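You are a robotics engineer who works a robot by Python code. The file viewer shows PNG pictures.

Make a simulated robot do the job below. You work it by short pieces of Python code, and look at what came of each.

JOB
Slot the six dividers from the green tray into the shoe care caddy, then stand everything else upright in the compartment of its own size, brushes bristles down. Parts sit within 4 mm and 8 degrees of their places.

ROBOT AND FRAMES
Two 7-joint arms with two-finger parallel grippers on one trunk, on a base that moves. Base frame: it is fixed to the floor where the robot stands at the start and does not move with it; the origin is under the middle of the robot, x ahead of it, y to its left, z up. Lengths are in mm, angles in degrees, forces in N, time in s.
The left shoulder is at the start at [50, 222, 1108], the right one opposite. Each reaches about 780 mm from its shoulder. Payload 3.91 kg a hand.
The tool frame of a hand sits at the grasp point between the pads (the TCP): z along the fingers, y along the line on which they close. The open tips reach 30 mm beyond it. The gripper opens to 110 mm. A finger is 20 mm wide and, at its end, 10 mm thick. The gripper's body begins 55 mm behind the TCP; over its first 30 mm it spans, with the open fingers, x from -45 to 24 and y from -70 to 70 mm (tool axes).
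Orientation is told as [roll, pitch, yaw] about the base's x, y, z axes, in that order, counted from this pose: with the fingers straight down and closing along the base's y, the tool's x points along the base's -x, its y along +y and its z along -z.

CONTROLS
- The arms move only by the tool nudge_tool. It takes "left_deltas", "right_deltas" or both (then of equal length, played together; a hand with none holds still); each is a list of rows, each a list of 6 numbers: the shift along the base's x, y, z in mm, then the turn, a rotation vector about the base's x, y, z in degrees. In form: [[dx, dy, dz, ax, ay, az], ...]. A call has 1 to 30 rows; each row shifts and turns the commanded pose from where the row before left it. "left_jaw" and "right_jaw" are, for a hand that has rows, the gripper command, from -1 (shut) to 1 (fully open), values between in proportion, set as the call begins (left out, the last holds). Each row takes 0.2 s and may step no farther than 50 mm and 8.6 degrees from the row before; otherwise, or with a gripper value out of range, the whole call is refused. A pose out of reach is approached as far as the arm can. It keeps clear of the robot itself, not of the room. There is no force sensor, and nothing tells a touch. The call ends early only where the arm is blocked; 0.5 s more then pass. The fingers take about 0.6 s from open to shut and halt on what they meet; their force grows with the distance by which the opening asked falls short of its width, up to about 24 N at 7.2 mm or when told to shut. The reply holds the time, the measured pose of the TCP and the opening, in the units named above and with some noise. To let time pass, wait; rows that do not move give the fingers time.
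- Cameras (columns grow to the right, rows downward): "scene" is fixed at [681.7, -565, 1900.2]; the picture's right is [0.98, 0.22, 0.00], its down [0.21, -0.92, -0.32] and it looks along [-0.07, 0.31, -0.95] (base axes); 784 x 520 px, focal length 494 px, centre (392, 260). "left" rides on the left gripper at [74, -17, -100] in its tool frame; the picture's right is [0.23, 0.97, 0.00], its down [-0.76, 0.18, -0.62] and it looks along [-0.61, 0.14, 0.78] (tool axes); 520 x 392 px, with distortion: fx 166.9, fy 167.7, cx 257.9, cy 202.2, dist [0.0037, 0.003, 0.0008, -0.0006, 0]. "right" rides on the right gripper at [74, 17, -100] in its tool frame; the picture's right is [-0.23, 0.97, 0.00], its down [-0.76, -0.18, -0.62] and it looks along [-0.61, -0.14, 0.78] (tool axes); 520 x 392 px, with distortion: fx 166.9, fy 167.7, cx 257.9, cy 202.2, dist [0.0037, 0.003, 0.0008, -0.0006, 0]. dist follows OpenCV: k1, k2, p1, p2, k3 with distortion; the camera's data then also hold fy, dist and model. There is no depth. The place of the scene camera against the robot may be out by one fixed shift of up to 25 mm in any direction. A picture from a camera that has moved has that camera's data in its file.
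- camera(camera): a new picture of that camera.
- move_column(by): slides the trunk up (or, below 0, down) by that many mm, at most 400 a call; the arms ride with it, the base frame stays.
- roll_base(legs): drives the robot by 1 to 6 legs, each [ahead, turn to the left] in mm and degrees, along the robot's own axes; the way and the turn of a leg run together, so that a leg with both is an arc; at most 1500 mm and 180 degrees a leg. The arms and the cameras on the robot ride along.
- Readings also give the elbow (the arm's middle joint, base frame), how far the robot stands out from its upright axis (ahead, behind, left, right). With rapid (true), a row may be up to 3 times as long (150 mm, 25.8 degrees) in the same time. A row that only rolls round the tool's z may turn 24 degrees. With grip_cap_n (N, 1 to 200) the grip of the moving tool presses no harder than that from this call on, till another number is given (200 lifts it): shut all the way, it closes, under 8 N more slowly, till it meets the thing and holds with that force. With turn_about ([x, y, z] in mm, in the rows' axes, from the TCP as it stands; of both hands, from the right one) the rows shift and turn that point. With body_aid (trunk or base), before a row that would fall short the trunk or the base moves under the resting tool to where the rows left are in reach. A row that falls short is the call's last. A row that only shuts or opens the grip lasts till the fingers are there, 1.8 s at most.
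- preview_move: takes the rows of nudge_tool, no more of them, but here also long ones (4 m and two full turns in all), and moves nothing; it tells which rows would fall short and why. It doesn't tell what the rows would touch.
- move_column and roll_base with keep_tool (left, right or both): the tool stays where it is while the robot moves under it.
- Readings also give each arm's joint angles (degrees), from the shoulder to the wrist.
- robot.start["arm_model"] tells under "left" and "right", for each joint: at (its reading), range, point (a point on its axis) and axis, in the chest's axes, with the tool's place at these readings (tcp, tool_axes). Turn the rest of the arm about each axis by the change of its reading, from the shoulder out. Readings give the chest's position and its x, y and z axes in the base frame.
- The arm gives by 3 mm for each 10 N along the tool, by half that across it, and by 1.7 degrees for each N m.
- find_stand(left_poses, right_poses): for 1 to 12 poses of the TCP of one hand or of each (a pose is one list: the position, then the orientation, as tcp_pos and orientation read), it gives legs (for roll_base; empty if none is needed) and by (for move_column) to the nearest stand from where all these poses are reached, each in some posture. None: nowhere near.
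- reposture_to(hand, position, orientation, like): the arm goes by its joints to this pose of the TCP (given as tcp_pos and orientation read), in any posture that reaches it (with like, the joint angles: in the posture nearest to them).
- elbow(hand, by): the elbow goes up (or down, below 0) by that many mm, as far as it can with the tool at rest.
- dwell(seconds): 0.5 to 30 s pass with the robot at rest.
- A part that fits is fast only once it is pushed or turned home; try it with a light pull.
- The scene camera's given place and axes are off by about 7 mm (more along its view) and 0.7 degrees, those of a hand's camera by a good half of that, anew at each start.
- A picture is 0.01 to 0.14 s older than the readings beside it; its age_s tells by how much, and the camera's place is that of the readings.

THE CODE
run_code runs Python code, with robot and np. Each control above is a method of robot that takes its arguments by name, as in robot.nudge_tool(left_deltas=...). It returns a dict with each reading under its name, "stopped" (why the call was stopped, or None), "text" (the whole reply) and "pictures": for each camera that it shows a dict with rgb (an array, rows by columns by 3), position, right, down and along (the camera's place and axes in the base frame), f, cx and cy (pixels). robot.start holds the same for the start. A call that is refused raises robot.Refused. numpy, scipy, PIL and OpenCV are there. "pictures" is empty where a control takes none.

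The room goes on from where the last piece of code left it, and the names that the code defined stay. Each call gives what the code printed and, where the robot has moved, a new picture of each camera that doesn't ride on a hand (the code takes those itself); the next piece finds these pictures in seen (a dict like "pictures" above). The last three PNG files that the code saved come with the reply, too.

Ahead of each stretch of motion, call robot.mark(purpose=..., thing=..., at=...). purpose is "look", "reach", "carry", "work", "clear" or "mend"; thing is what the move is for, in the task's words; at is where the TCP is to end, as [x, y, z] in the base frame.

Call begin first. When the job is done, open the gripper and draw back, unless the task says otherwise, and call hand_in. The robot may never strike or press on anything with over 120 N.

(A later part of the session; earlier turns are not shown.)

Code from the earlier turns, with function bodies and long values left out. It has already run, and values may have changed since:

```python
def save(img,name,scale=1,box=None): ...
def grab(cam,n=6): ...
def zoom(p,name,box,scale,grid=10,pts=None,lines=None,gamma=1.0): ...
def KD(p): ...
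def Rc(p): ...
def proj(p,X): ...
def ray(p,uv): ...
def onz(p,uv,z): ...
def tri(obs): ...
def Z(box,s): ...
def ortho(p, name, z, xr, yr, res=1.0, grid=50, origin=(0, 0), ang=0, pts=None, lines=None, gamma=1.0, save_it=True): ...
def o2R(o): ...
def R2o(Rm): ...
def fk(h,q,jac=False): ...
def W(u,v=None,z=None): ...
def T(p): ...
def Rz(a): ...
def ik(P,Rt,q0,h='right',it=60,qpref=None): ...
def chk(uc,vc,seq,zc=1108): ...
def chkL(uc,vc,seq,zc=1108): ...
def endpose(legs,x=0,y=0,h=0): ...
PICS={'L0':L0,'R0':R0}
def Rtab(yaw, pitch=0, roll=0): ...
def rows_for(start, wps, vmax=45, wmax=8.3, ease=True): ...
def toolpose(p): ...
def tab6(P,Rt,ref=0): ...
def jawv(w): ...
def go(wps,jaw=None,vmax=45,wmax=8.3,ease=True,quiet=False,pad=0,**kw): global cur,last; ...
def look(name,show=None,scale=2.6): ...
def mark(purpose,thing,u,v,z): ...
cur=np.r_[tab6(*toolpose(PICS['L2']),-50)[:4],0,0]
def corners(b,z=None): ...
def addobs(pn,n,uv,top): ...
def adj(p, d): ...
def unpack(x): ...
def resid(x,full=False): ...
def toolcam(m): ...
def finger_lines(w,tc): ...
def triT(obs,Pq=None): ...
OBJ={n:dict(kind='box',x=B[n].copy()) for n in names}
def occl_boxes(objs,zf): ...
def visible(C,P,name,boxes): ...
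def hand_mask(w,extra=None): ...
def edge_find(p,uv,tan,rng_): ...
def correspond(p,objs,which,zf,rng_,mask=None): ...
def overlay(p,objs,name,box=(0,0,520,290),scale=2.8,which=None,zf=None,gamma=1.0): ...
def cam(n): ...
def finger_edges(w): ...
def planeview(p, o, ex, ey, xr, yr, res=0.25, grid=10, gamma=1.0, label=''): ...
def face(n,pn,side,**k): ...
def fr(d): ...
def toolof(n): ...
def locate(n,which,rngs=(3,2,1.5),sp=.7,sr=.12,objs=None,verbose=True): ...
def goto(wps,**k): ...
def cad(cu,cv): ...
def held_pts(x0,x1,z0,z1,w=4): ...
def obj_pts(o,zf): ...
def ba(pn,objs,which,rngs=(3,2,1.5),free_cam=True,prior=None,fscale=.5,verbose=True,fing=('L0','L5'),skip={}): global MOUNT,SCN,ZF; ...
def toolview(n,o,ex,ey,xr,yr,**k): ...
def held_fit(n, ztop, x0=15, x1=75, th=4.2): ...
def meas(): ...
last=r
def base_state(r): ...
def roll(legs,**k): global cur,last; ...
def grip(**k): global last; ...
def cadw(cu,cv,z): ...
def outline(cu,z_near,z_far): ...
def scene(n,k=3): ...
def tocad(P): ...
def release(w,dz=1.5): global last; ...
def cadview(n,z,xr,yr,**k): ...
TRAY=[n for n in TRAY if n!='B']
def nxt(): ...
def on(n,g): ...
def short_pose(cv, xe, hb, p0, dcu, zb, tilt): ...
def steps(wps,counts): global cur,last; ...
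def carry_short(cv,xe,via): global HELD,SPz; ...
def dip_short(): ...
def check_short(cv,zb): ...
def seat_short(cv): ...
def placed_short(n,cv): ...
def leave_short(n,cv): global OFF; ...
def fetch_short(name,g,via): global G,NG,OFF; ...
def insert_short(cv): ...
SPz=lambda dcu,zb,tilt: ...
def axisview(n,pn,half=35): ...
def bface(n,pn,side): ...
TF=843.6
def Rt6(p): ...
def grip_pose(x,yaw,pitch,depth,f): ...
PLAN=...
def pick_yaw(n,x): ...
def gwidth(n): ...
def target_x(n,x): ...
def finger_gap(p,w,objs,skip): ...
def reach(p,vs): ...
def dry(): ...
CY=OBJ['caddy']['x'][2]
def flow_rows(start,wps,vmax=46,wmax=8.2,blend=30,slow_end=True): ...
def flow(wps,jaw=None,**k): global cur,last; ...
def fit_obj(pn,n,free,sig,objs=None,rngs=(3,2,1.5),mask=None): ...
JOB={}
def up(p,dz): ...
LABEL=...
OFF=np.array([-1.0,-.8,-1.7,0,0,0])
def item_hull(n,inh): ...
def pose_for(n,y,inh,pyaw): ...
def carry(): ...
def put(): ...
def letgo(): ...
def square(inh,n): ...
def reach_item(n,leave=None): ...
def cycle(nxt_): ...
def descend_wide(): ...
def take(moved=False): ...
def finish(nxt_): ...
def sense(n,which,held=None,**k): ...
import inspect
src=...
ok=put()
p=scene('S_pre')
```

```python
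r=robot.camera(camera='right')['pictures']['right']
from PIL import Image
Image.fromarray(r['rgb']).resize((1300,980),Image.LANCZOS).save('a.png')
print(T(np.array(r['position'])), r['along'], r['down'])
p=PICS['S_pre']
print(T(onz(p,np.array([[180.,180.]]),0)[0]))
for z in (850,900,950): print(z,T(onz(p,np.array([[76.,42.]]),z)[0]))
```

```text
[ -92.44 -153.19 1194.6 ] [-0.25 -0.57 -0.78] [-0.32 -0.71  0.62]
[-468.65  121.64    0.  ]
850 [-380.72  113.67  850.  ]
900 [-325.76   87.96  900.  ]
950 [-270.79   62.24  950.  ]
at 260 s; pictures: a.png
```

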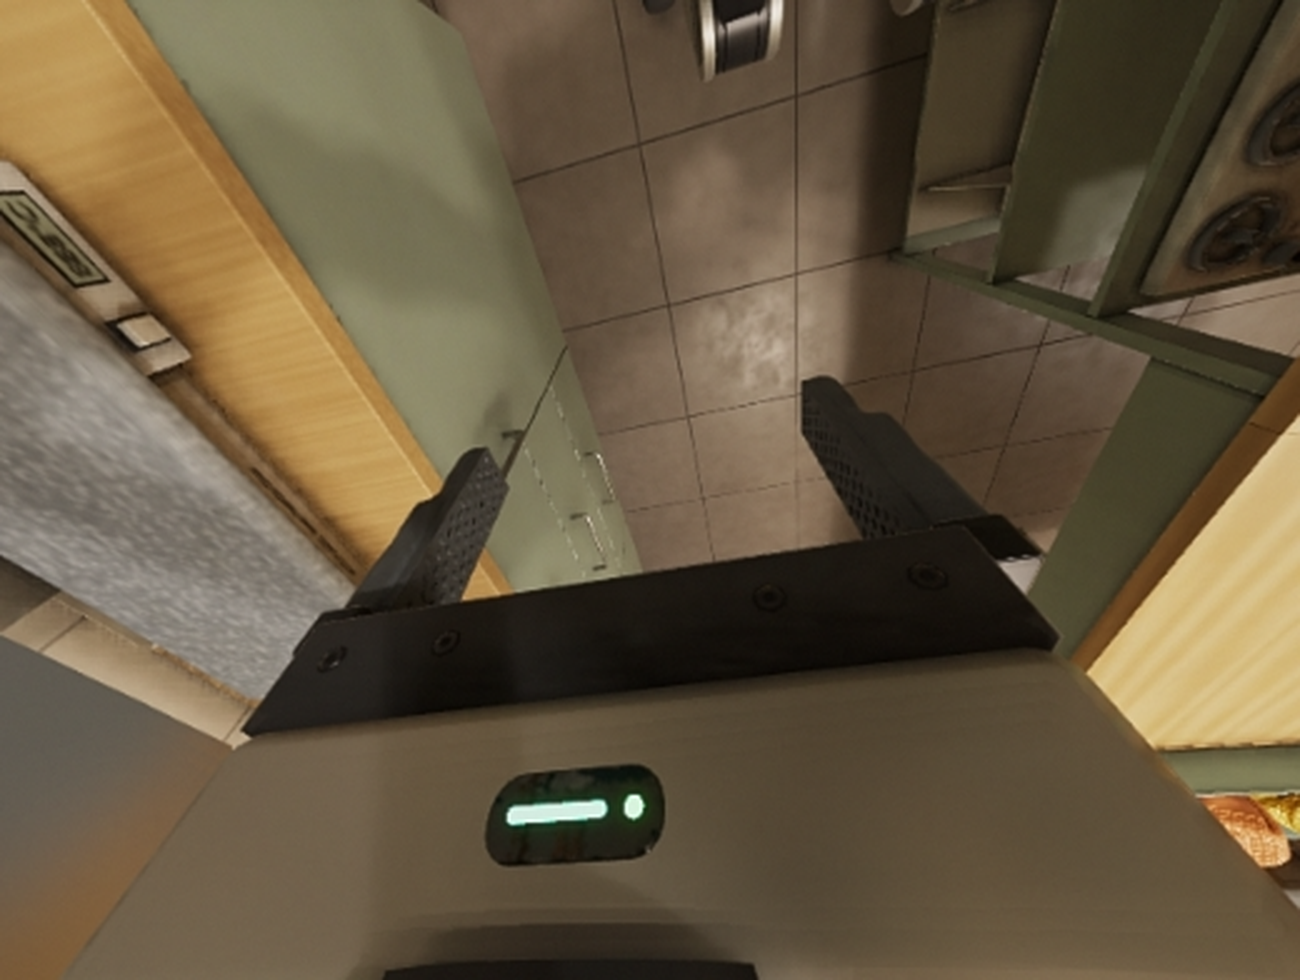

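```python
n='shine2';P=PLAN[n];x=OBJ[n]['x'];a=grip_pose(x,pick_yaw(n,x),P['pitch'],P['depth'],P['f'])
here=cur+OFF;k=up(here,975-here[2]);st=a.copy();st[2]=975;st[1]+=170;st[3]+=0.7
m=k+(st-k)*45/np.linalg.norm((st-k)[:3])
rows=flow_rows(cur,[w-OFF for w in [k,m,st]],blend=15);pv=robot.preview_move(left_deltas=rows[:30])['text'];print(len(rows),pv)
if 'every row' in pv:
    mark('clear',LABEL['bottO'],*m[:3]);flow([k,m],blend=15,slow_end=False)
    mark('reach',LABEL[n],*a[:3]);flow([st],jaw=gwidth(n)+P['op'])
    r=roll([[170,-0.7]])
    print(cur+OFF, up(a,975-a[2]))
```

```text
14 every row is in reach
t 261.3 rows 3 w 24.8 q [85.7, 144.0, -79.8, 65.0, -90.0, 98.4, -40.2]
t 264.3 rows 13 w 68.9 q [83.8, 81.6, -61.4, 37.5, -108.7, 102.8, -55.3]
t 271.7 None chest [ 157.82  -62.74 1105.1 ] heading -90.4 tcp [ 887.81 -356.14  975.3    80.9     0.      0.1 ]
[ 887.81 -356.14  975.3    80.9     0.      0.1 ] [ 891.72 -345.83  975.     80.97    0.      0.  ]
at 272 s; pictures: scene
```

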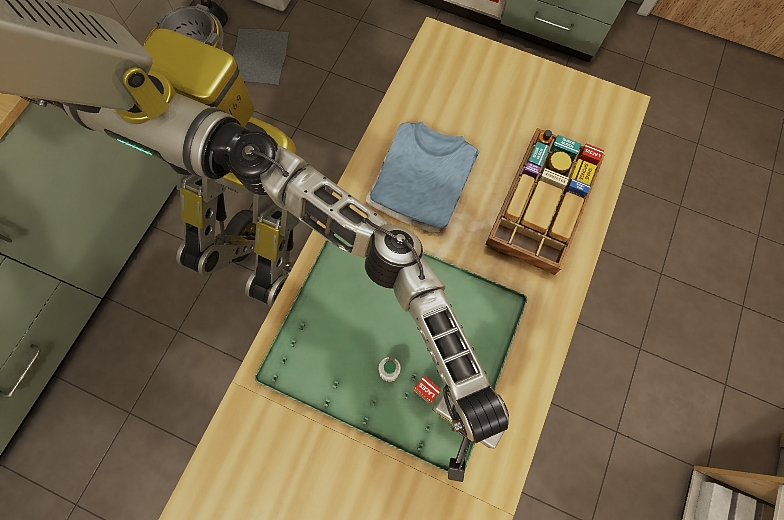

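```python
print(TRAY)
pn=nxt();e=sense(pn,TRAY)
overlay(cam(pn),OBJ,'a.png',which=TRAY)
o=fit_obj(pn,'shine2',[0,1,2],[1,1,.7])
```

```text
['laces2', 'shine2', 'bottW']
L95 tool from camera [887.55, -356.12, 974.41, 80.86, -0.01, 0.0]
L95 located [888.66, -357.01, 975.52, 80.81, -0.03, -0.05] n 134 rms 0.26
pose [ 888.49 -356.84  975.47   80.85   -0.02    0.01] OFF [-1.13 -2.44 -1.77  0.   -0.12 -0.25]
fit shine2 d [ 0.01  0.04 -0.12] sd [0.13 0.1  0.34] n 64 rms 0.20
at 272 s; pictures: a.png
```

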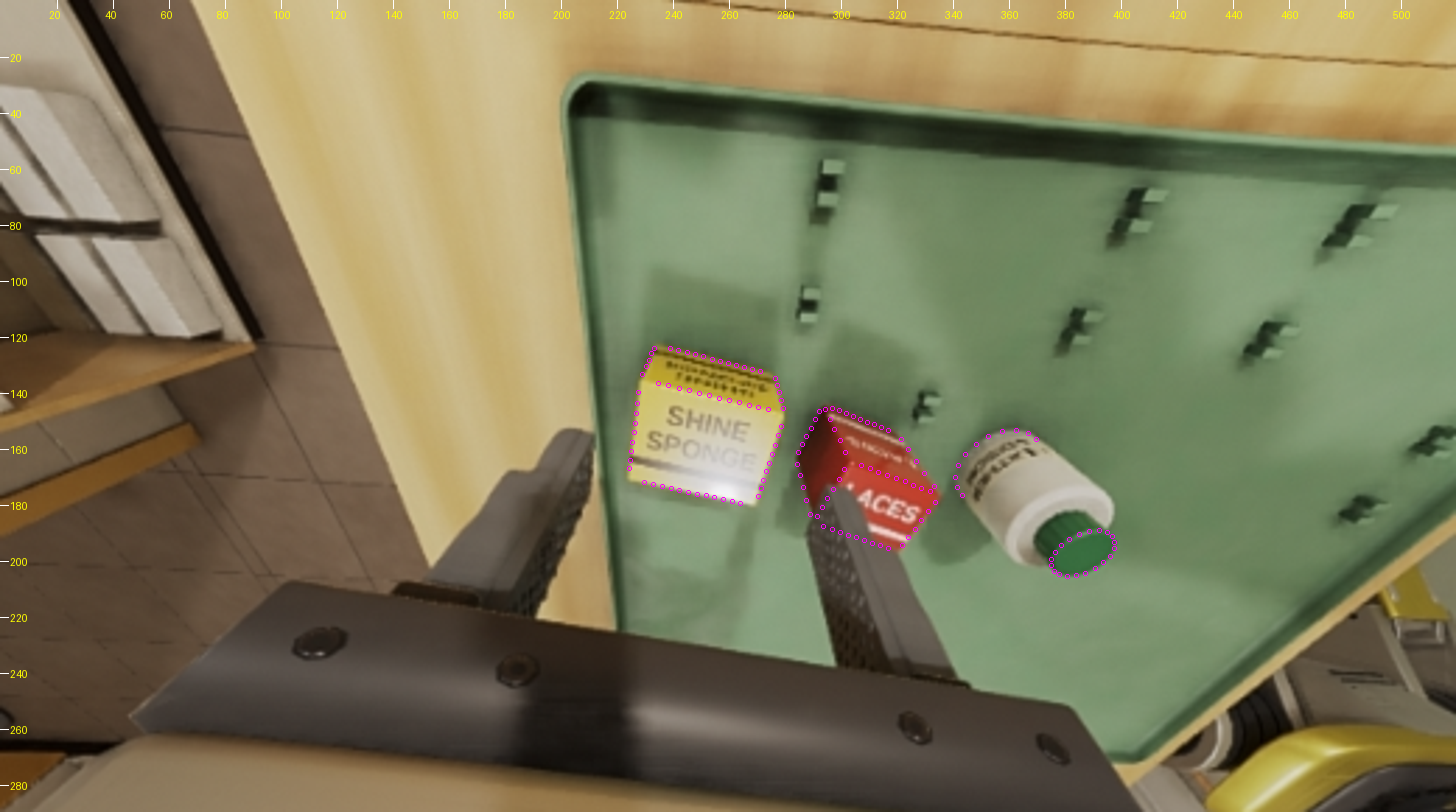

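```python
n='shine2';P=PLAN[n];OBJ[n]['x']=o['x'];x=OBJ[n]['x'];a=grip_pose(x,pick_yaw(n,x),P['pitch'],P['depth'],P['f']);h=up(a,P['depth']+12)
mark('reach',LABEL[n],*a[:3]);flow([up(a,40),h],blend=10)
pn=nxt();e=sense(pn,TRAY);print('hover err',e-h)
o=fit_obj(pn,n,[0,1,2],[1,1,.7]);OBJ[n]['x']=o['x'];JOB.update(n=n,pn=pn)
overlay(cam(pn),OBJ,'a.png',which=TRAY)
y=target_x(n,x);b=grip_pose(y,P['py']+CY,P['pitch'],P['depth'],P['f'])
rows=flow_rows(cur,[w-OFF for w in [a,up(a,92),up(b,84),b]],blend=24);print(len(rows),robot.preview_move(left_deltas=rows[:30])['text'])
```

```text
t 273.1 rows 5 w 68.9 q [73.9, 85.3, -64.4, 40.7, -98.2, 95.2, -54.1]
L96 tool from camera [892.52, -346.33, 935.07, 80.87, 0.09, -0.04]
L96 located [892.14, -346.27, 935.36, 80.8, 0.08, -0.01] n 134 rms 0.25
pose [ 892.15 -346.21  935.31   80.84    0.05    0.03] OFF [-0.72 -2.86 -2.07 -0.01 -0.08 -0.22]
hover err [ 0.41 -0.42 -0.3  -0.01  0.05  0.03]
fit shine2 d [ 0.14  0.02 -0.2 ] sd [0.11 0.09 0.3 ] n 64 rms 0.23
15 every row is in reach
at 273 s; pictures: scene, a.png
```

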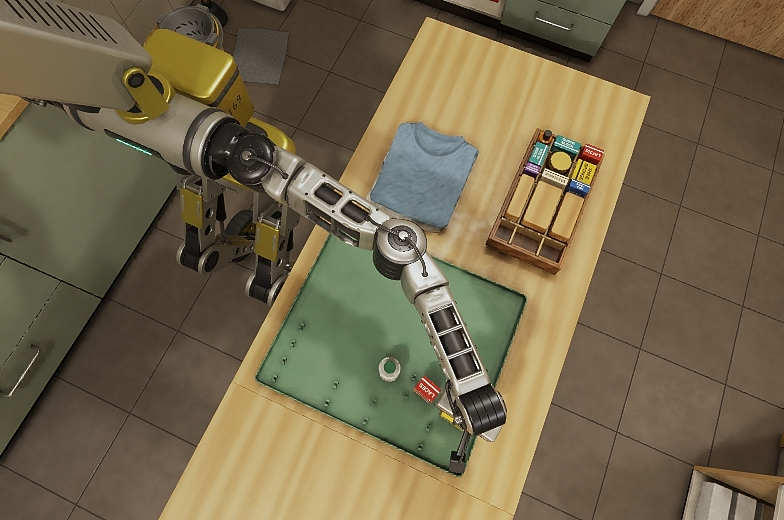

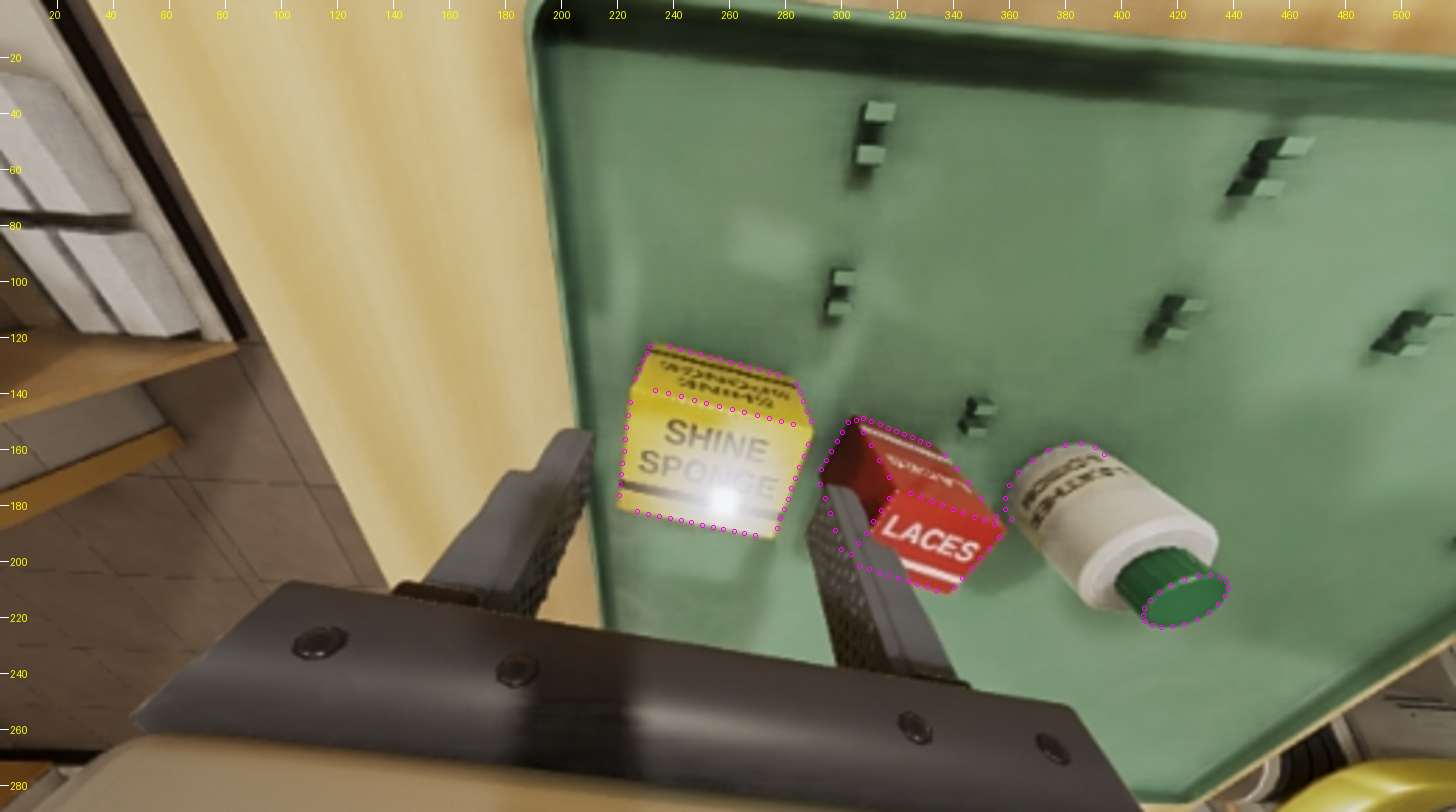

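```python
take();print(carry())
```

```text
grip 54.8 [ 891.54 -344.78  909.8    80.9    -0.1     0.1 ]
L97 tool from camera [891.34, -345.62, 909.05, 80.86, 0.05, 0.05]
L97 located [892.1, -345.74, 910.02, 80.87, 0.03, 0.03] n 59 rms 0.26
pose [ 891.99 -345.55  909.97   80.88   -0.02    0.06] OFF [-0.6  -2.64 -2.47  0.23 -0.06 -0.05]
fit shine2 d [-0.85  0.38  0.28] sd [0.2  0.08 0.32] n 41 rms 0.13
in hand [-0.19  1.12 16.41] yaw off -0.06 pitch 0.03 roll 0.03
t 278.0 rows 14 w 54.8 q [88.8, 134.4, -81.4, 53.3, -93.9, 96.6, -82.3]
L98 tool from camera [892.24, 55.65, 956.85, 88.73, 0.1, -0.07]
L98 located [892.55, 55.53, 957.23, 88.7, 0.08, -0.09] n 93 rms 0.14
pose [892.66  55.59 957.22  88.78   0.09  -0.13] OFF [-1.84 -1.49 -2.59 -0.14  0.05 -0.13]
hover err [-1.24  1.15 -0.99 -0.14  0.05 -0.13]
fit shine2 d [ 0.99 -0.18  0.18] sd [0.2  0.18 0.37] n 44 rms 0.24
True
at 278 s; pictures: scene, a.png
```

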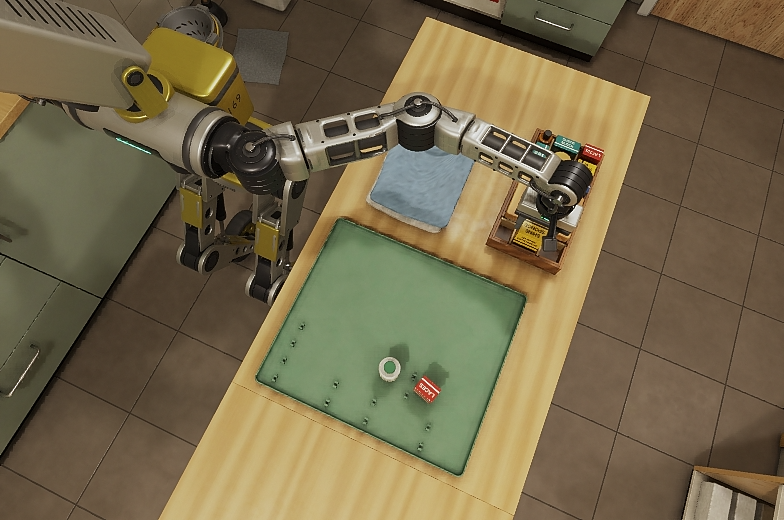

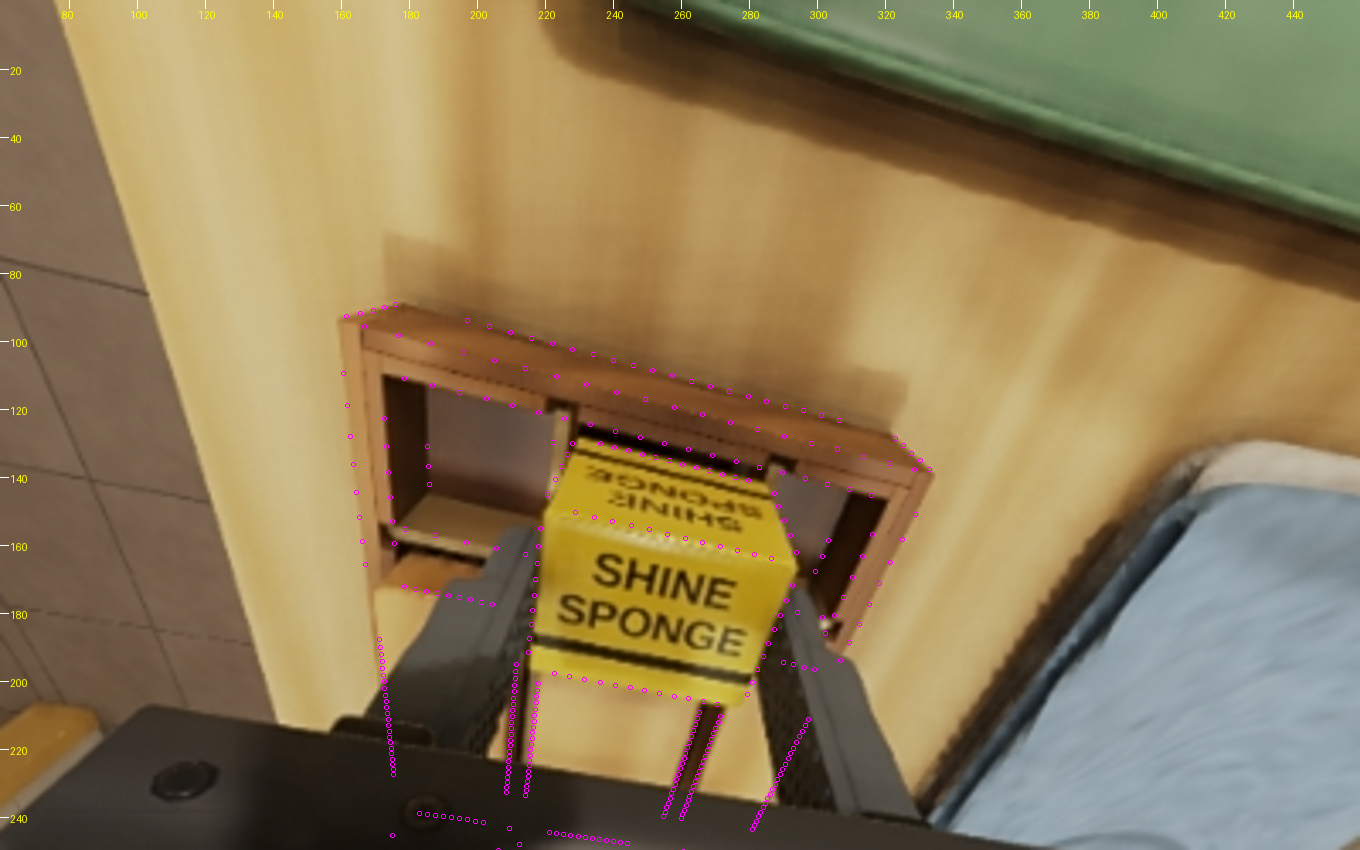

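```python
print(JOB['inh'],JOB['b'],JOB['y'],JOB['slip'])
L=toolof('L98');print(L)
zoom(PICS['L98'],'a.png',(190,100,320,220),9,None)
```

```text
(array([-0.19,  0.  , 16.41]), array([[-0., -1.,  0.],
       [-1.,  0.,  0.],
       [-0., -0., -1.]])) [893.89  54.44 917.72  88.92   0.03   0.  ] [893.9   54.61  -1.08  56.74  42.93 901.31] [ 0.99 -0.18  0.18]
[892.55  55.53 957.23  88.7    0.08  -0.09]
at 278 s; pictures: a.png
```

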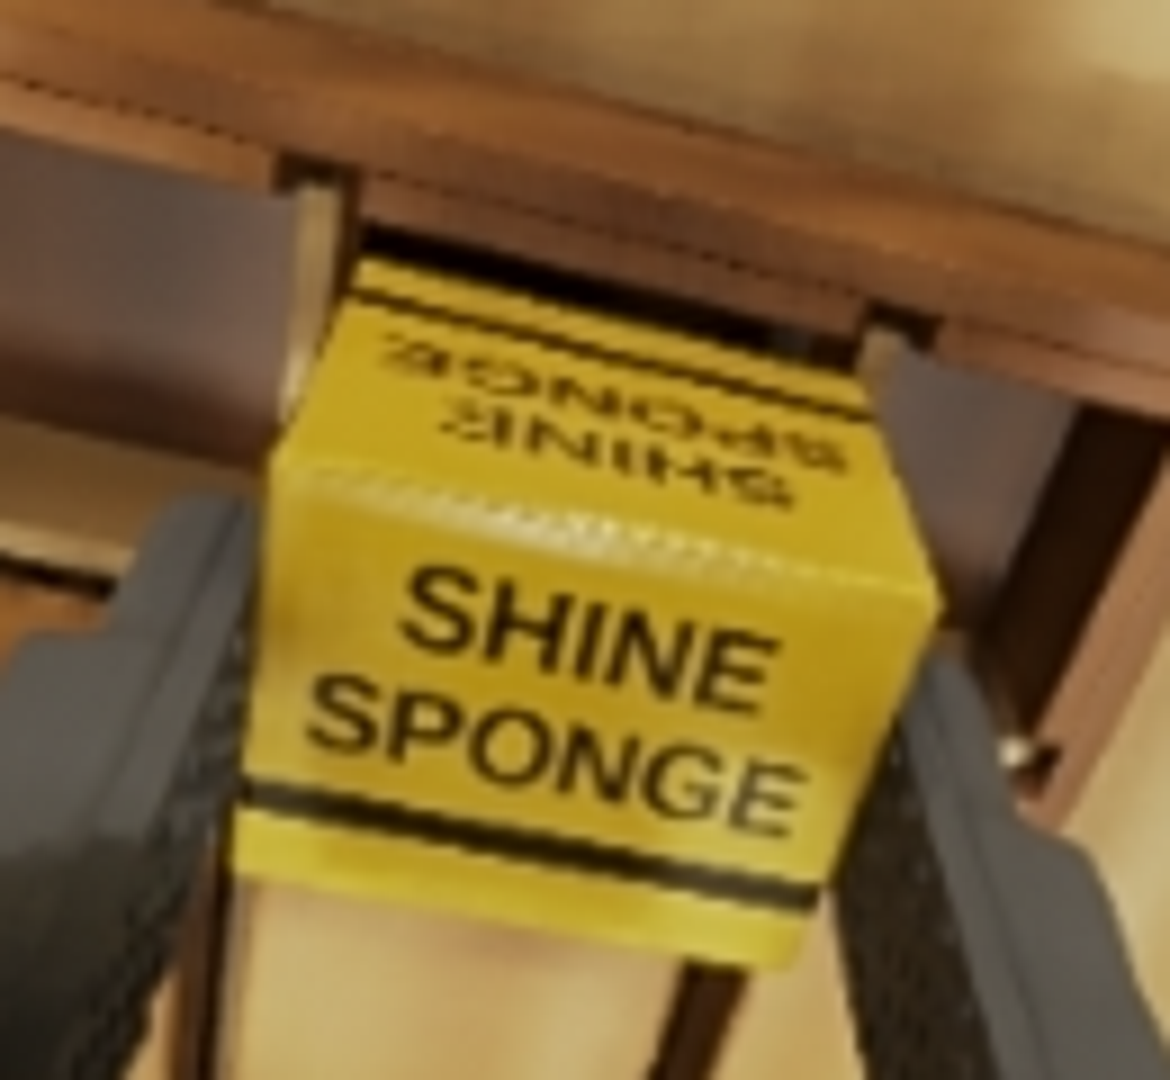

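```python
A_=PICS['L97']['rgb'][110:220,200:310];B_=PICS['L98']['rgb'][110:220,200:310]
im=np.concatenate([A_,B_],1);im=Image.fromarray(im.astype(np.uint8)).resize((220*7,110*7),Image.BICUBIC)
from PIL import ImageDraw
d=ImageDraw.Draw(im)
for k,pn in enumerate(['L97','L98']):
    L=toolof(pn);Rt=Rt6(L);t=JOB['inh'][0];x=OBJ['shine2']['x']
    for dz in (0,x[5]-TF):
        Q=np.array([[sx*x[4]/2,sy*x[3]/2,dz] for sx,sy in[(1,1),(1,-1),(-1,-1),(-1,1),(1,1)]])+t
        Q=Q@Rt.T+L[:3]
        uv=proj(cam(pn),np.array([W(q) for q in Q]))
        d.line([((u-200+.5)*7+k*770,(v-110+.5)*7) for u,v in uv[:,:2]],fill=(255,0,255),width=1)
im.save('a.png')
```

```text
at 278 s; pictures: a.png
```

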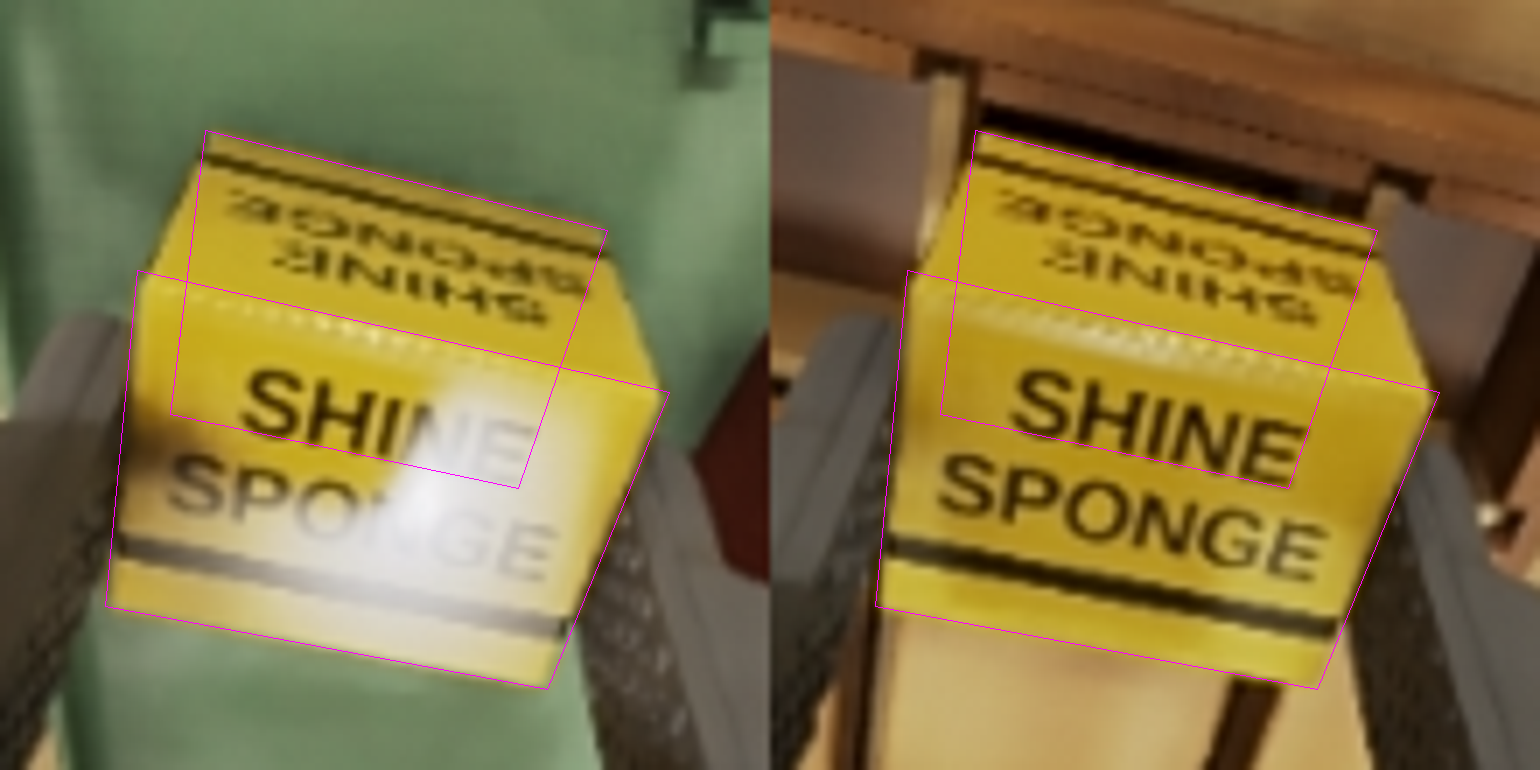

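```python
ok=put();print(ok)
if ok:
    letgo();print('next ok',reach_item('laces2',leave=LABEL['shine2']))
```

```text
t 279.3 rows 6 w 54.8 q [93.4, 134.3, -87.7, 53.4, -94.7, 92.3, -82.1]
L99 tool from camera [894.25, 53.77, 917.07, 88.69, -0.01, -0.14]
L99 located [894.36, 53.52, 917.84, 88.68, -0.0, -0.14] n 77 rms 0.14
pose [894.33  53.45 918.01  88.77  -0.    -0.16] OFF [-1.4  -2.47 -1.   -0.22 -0.01 -0.23]
seat err [ 0.44 -0.98  0.3  -0.15 -0.03 -0.16]
True
released 64.1
t 281.3 rows 4 w 64.1 q [87.0, 134.2, -79.3, 62.2, -92.3, 98.3, -64.2]
t 284.0 rows 12 w 43.0 q [83.7, 100.6, -79.8, 74.7, -90.1, 94.4, 48.3]
L100 tool from camera [817.31, -327.49, 943.66, 163.85, 0.09, -0.39]
L100 located [818.79, -328.76, 943.88, 163.87, 0.2, -0.32] n 55 rms 0.24
pose [ 818.61 -328.83  943.88  163.84    0.12   -0.31] OFF [-0.9  -1.58 -3.2   0.07  0.15 -0.38]
hover err [ 0.5   0.89 -1.11  0.14  0.12 -0.31]
fit laces2 d [-0.06  0.03  0.32] sd [0.12 0.1  0.36] n 48 rms 0.21
next ok True
at 284 s; pictures: scene, b.png, a.png
```

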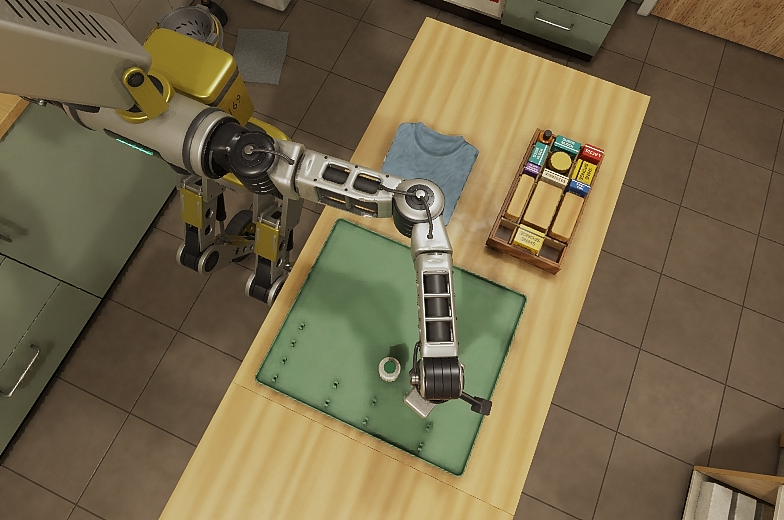

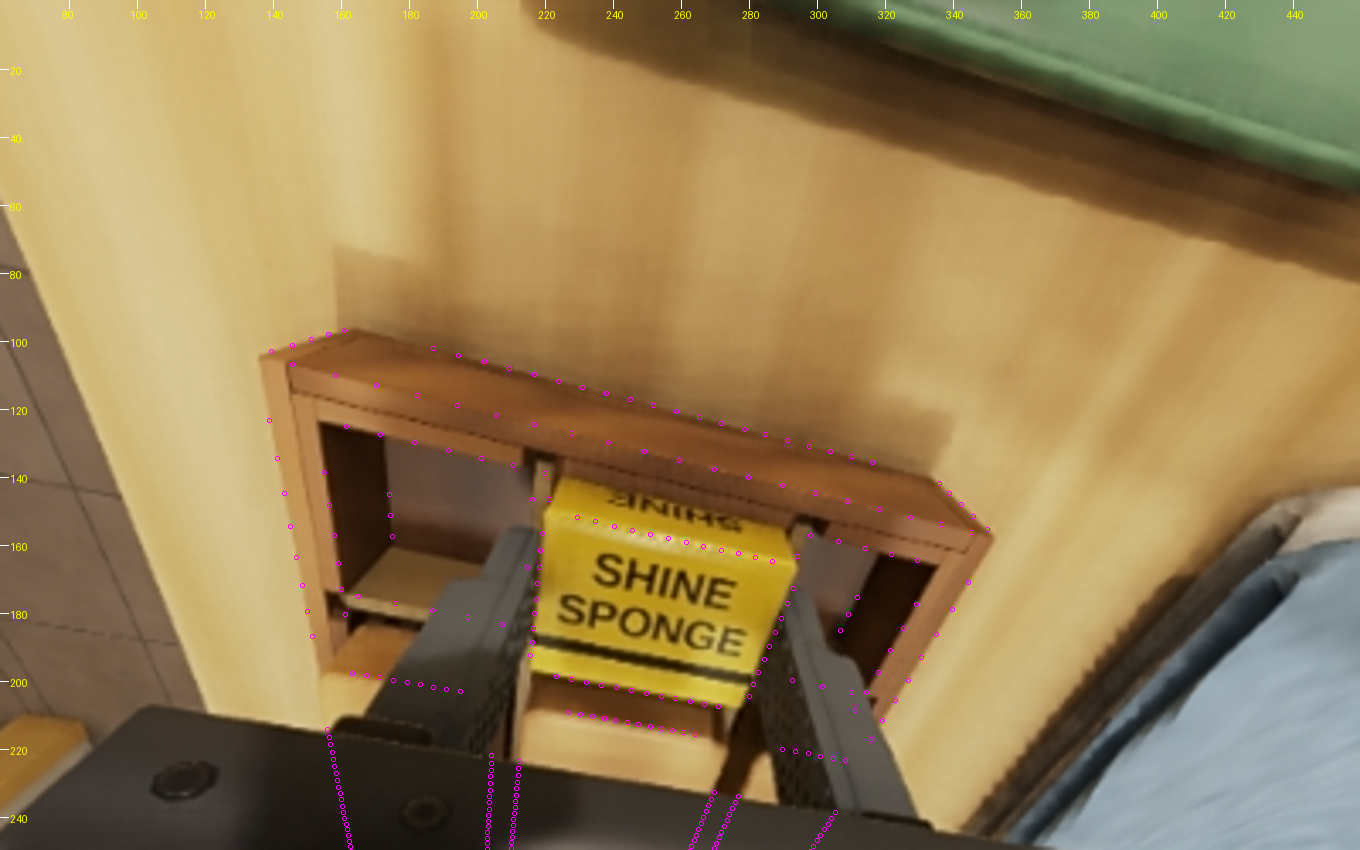

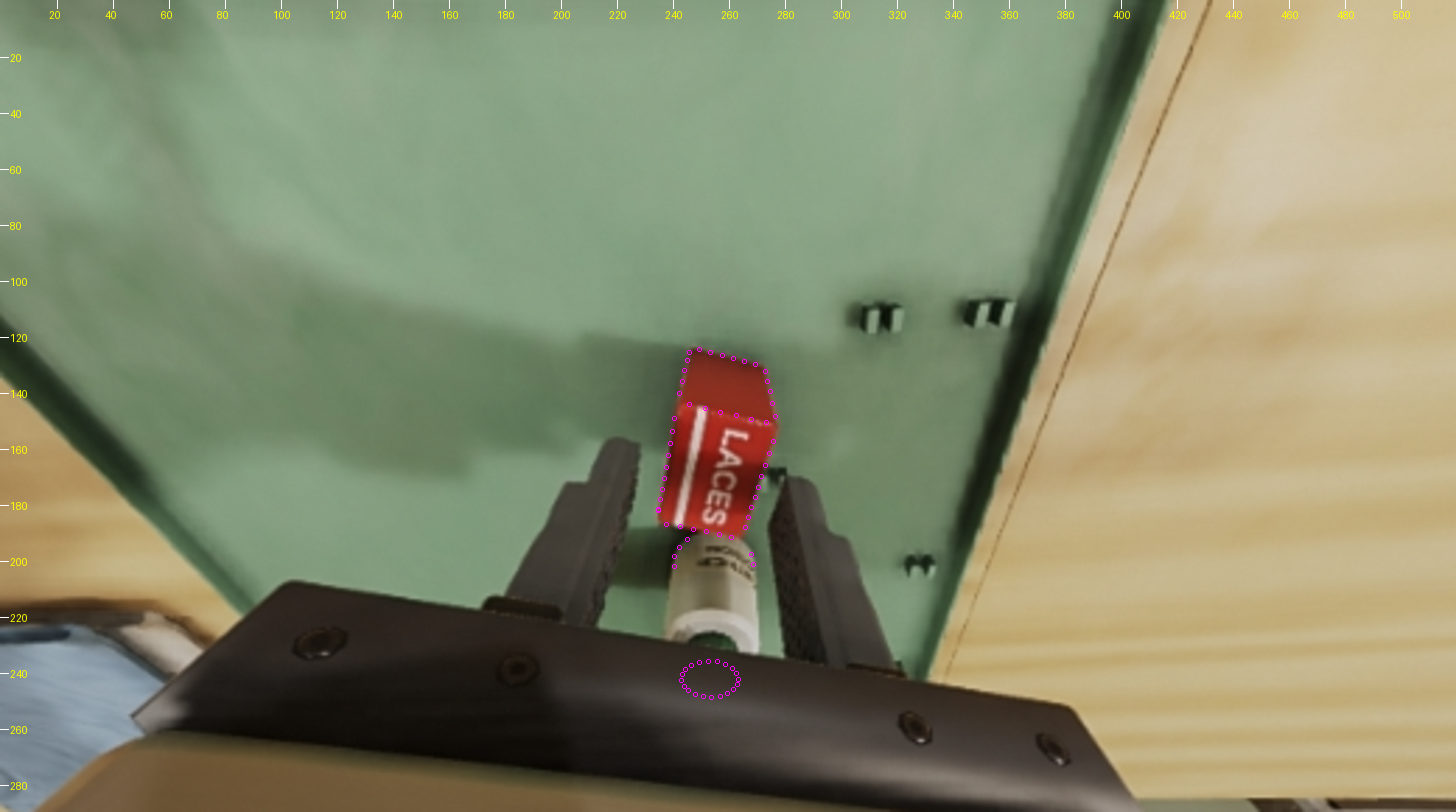

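```python
OFFZ=-2.4;PLAN['laces2']['drop']=0.6
cycle('bottW')
```

```text
grip 29.5 [ 816.77 -330.17  925.5   163.8     0.     -0.2 ]
L101 tool from camera [816.84, -330.23, 926.37, 163.91, 0.03, -0.29]
L101 located [817.21, -329.92, 926.13, 163.89, 0.07, -0.32] n 3 rms 0.43
pose [ 817.12 -329.97  926.    163.85    0.04   -0.27] OFF [-1.82 -1.86 -1.79 -0.14  0.11 -0.46]
fit laces2 d [-1.72  0.61  0.  ] sd [0.15 0.25 0.54] n 27 rms 0.31
in hand [-1.1  -0.45 20.14] yaw off -0.14 pitch 0.07 roll -0.32
t 288.8 rows 15 w 29.5 q [84.7, 145.9, -81.4, 72.3, -87.5, 96.5, -73.8]
L102 tool from camera [842.41, 55.47, 974.33, 89.19, 0.08, -0.2]
L102 located [842.78, 55.66, 974.02, 89.13, 0.04, -0.21] n 83 rms 0.16
pose [843.09  55.65 973.8   89.16   0.11  -0.2 ] OFF [-1.66 -0.71 -2.93  0.24  0.04 -0.2 ]
hover err [ 0.16  1.15 -0.53  0.24  0.04 -0.2 ]
fit laces2 d [ 0.44 -0.37  0.79] sd [0.19 0.25 0.52] n 27 rms 0.31
t 290.3 rows 6 w 29.5 q [89.6, 146.2, -86.6, 73.6, -90.6, 92.9, -73.7]
L103 tool from camera [842.43, 54.56, 933.93, 88.7, 0.1, -0.14]
L103 located [843.07, 54.31, 934.56, 88.66, 0.03, -0.21] n 76 rms 0.12
pose [843.09  54.42 934.61  88.72   0.1   -0.21] OFF [-1.51 -0.79 -2.49 -0.08  0.05 -0.31]
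seat err [ 0.15 -0.08  0.78 -0.2   0.03 -0.21]
released 37.6
t 292.3 rows 4 w 37.6 q [85.4, 146.1, -80.2, 81.2, -86.6, 96.8, -56.1]
t 295.0 rows 12 w 35.7 q [76.4, 110.3, -72.4, 106.9, -93.7, 91.4, 77.5]
L104 tool from camera [726.5, -324.79, 958.55, 169.95, 9.77, -0.17]
L104 located [728.24, -323.83, 958.62, 169.92, 9.89, -0.27] n 29 rms 0.21
pose [ 728.24 -324.    958.7   169.95    9.81   -0.24] OFF [-1.75 -1.91 -2.88  0.07 -0.17 -0.34]
hover err [-0.24 -1.12 -0.21 -0.05 -0.19 -0.24]
fit bottW d [-0.14 -0.03] sd [0.16 0.15] n 29 rms 0.21
next ok True
at 295 s; pictures: scene, b.png, a.png
```

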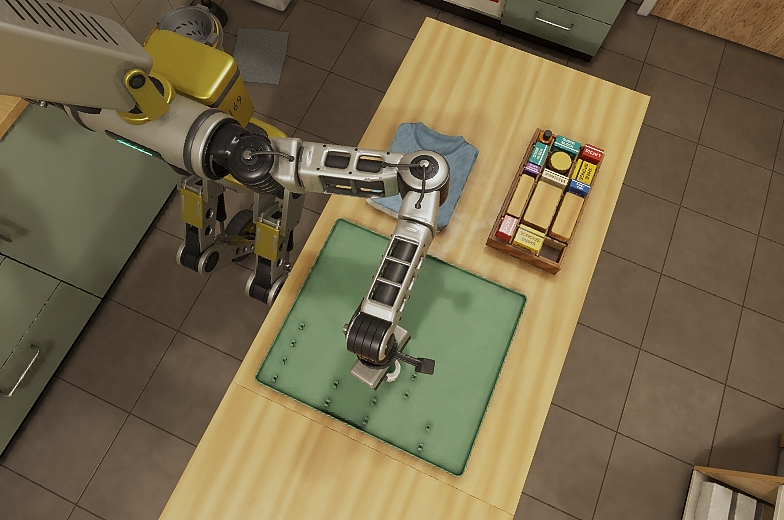

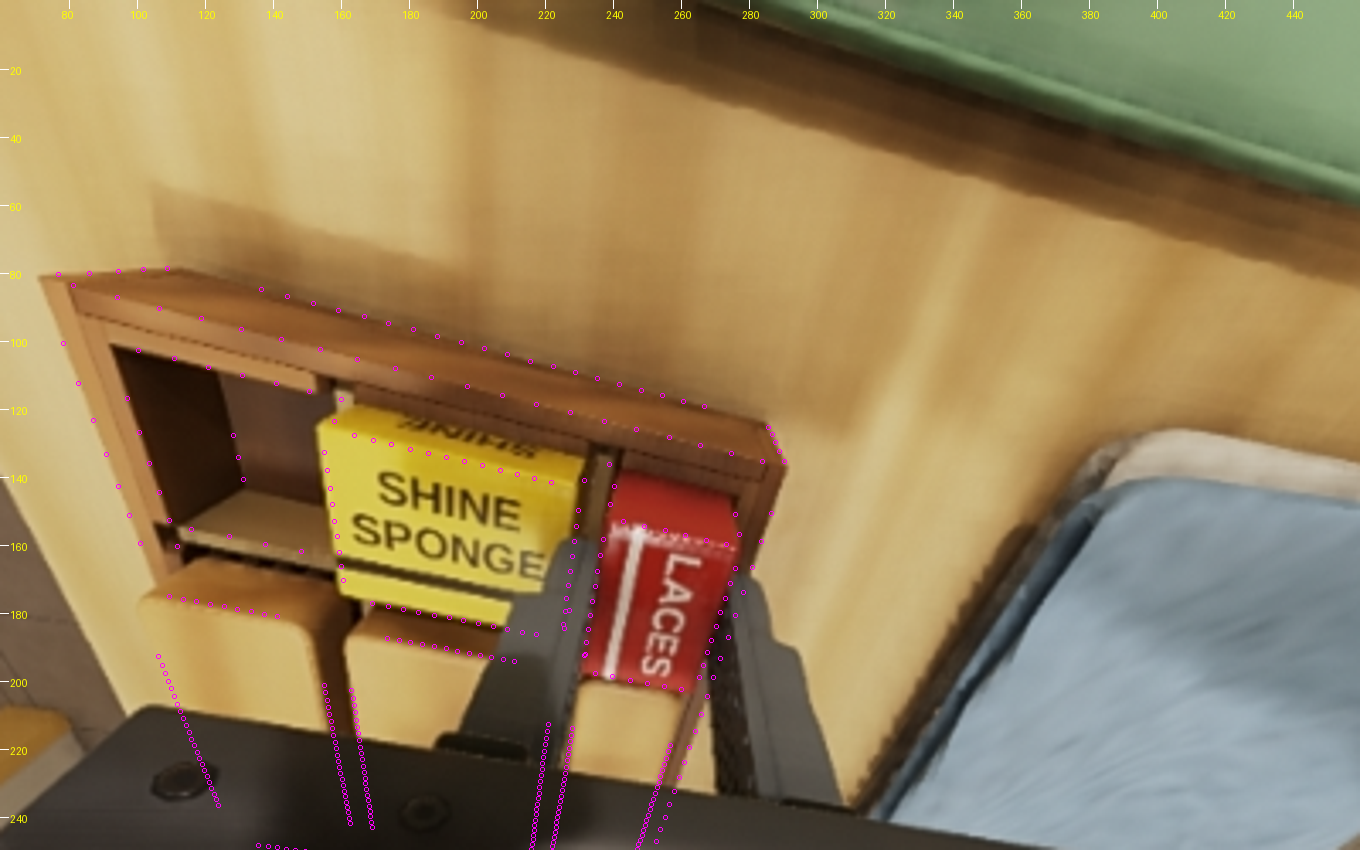

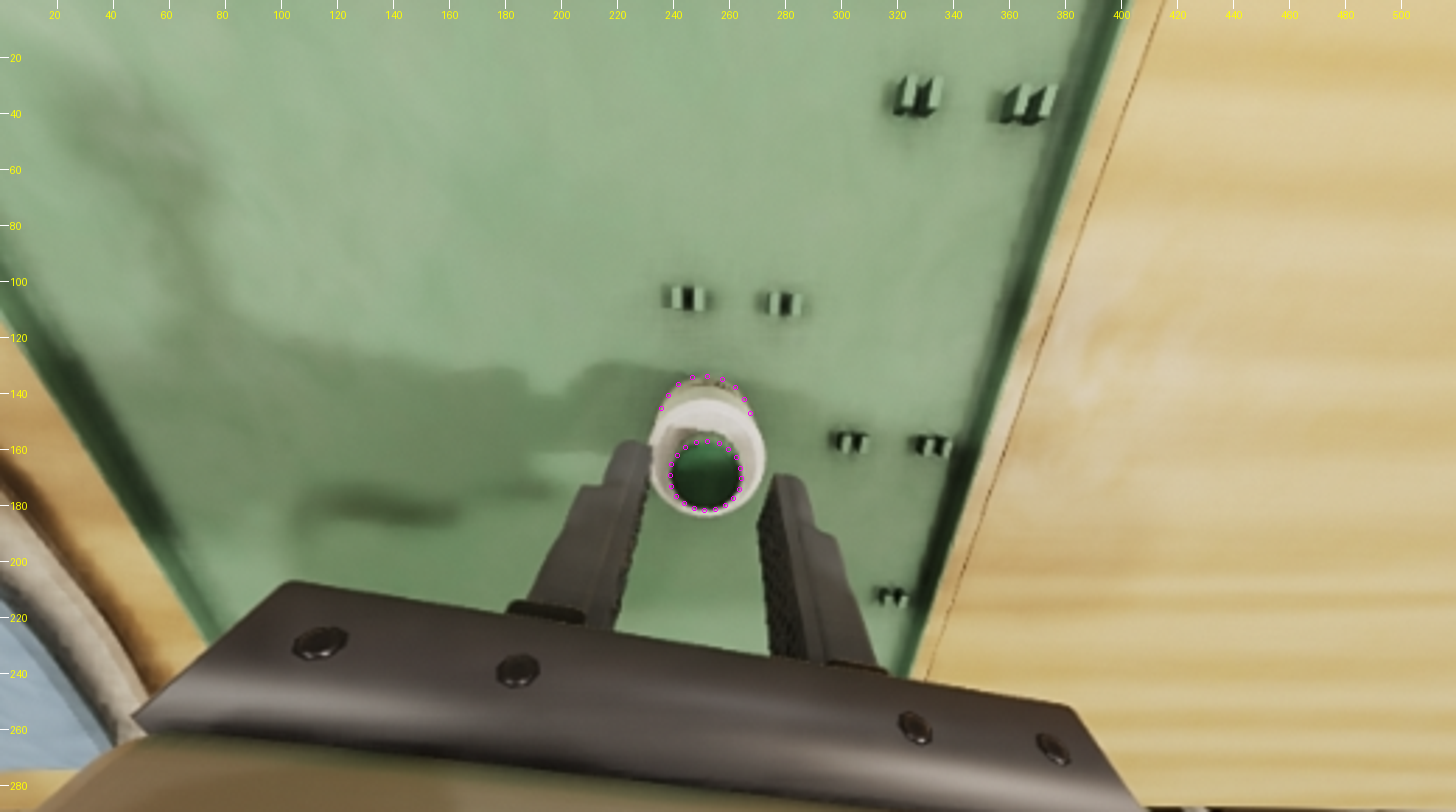

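```python
take();print(carry())
```

```text
grip 23.2 [ 727.89 -323.92  937.8   170.     10.      0.3 ]
L105 tool from camera [727.25, -322.45, 939.22, 169.98, 10.03, 0.22]
nothing seen
pose [ 727.37 -322.74  938.93  169.99   10.02    0.25] OFF [-2.73 -1.75 -1.62  0.02 -0.07  0.08]
fit bottW d [-1.27  0.17] sd [0.15 0.25] n 19 rms 0.26
in hand [ 1.73  0.23 19.45] yaw off 0.00 pitch 10.03 roll 0.22
t 300.7 rows 15 w 23.2 q [81.2, 128.0, -76.6, 40.6, -91.9, 88.1, 2.2]
L106 tool from camera [946.97, 54.02, 987.78, 178.83, 10.33, -0.26]
L106 located [946.34, 54.35, 987.49, 178.69, 10.33, -0.25] n 77 rms 0.26
pose [946.35  54.45 987.73 178.74  10.32  -0.15] OFF [-2.32 -1.   -2.08 -0.18  0.29 -0.15]
hover err [ 0.41  0.75  0.32 -0.18  0.29 -0.15]
fit bottW d [0.26 0.01 0.15] sd [0.25 0.26 0.68] n 16 rms 0.19
True
at 301 s; pictures: scene, a.png
```

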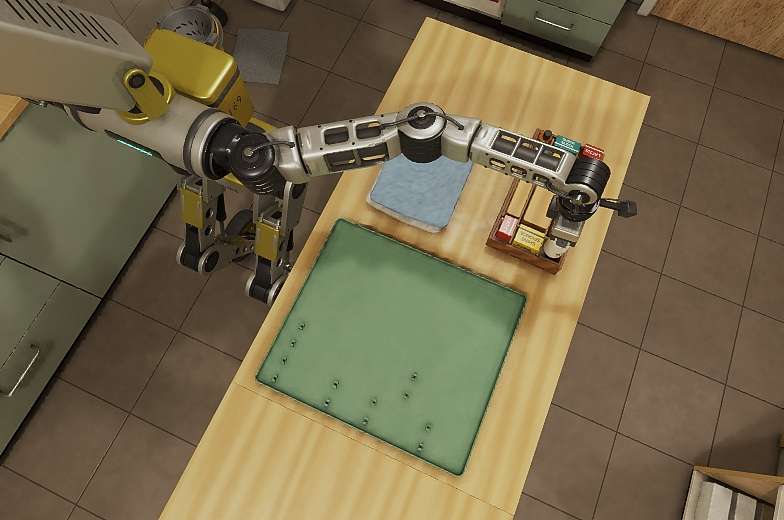

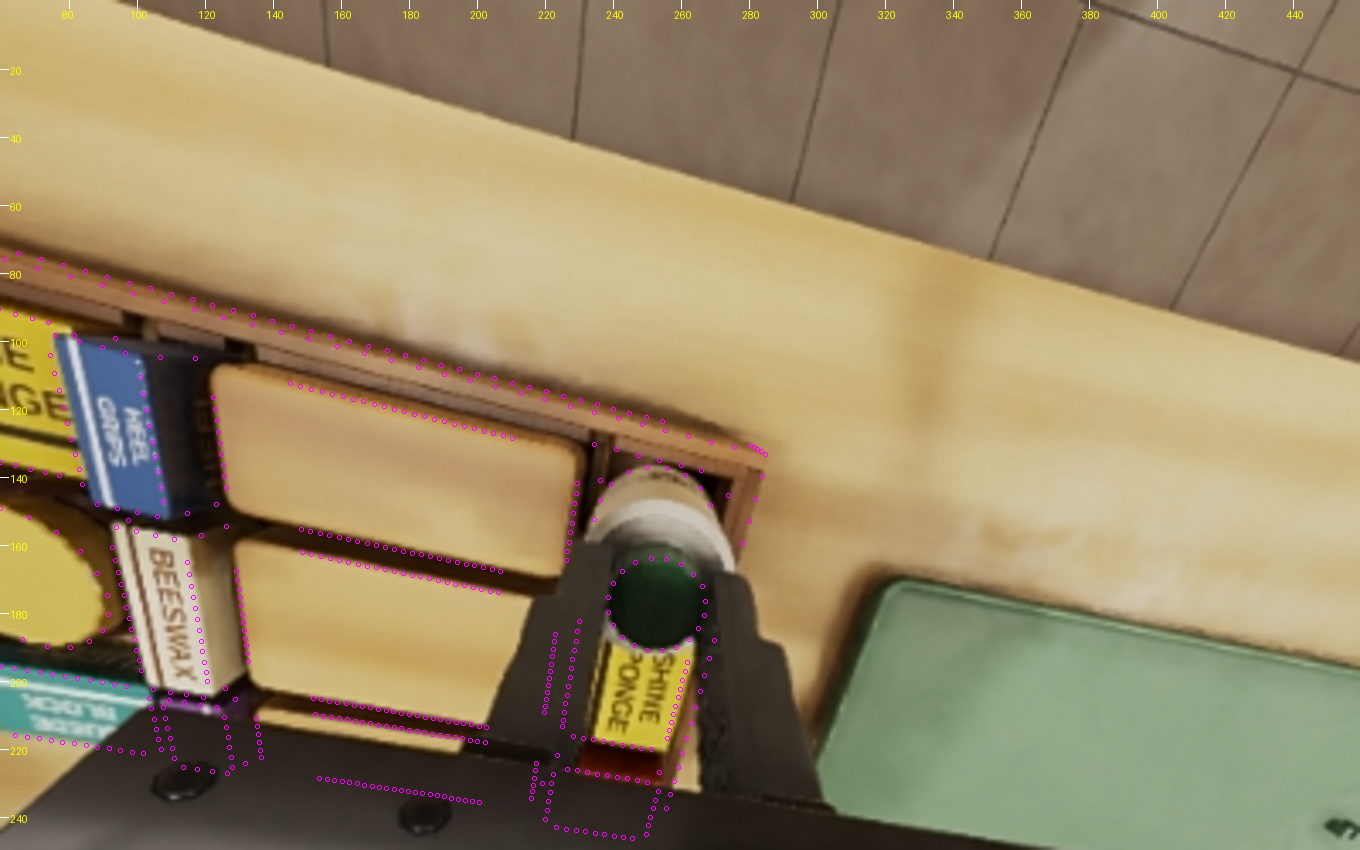

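```python
ok=put();print(ok)
if ok: letgo()
```

```text
t 303.1 rows 6 w 23.2 q [87.3, 128.4, -83.7, 42.2, -92.5, 84.2, 3.4]
L107 tool from camera [945.27, 53.96, 946.66, 179.22, 9.81, 0.0]
L107 located [946.25, 54.83, 946.31, 179.18, 9.85, -0.07] n 71 rms 0.19
pose [946.44  54.48 946.26 179.23   9.83  -0.08] OFF [-1.83 -0.23 -2.1   0.22 -0.05 -0.15]
seat err [ 0.49  0.77 -0.65  0.31 -0.2  -0.08]
True
released 30.8
at 304 s; pictures: scene, b.png
```

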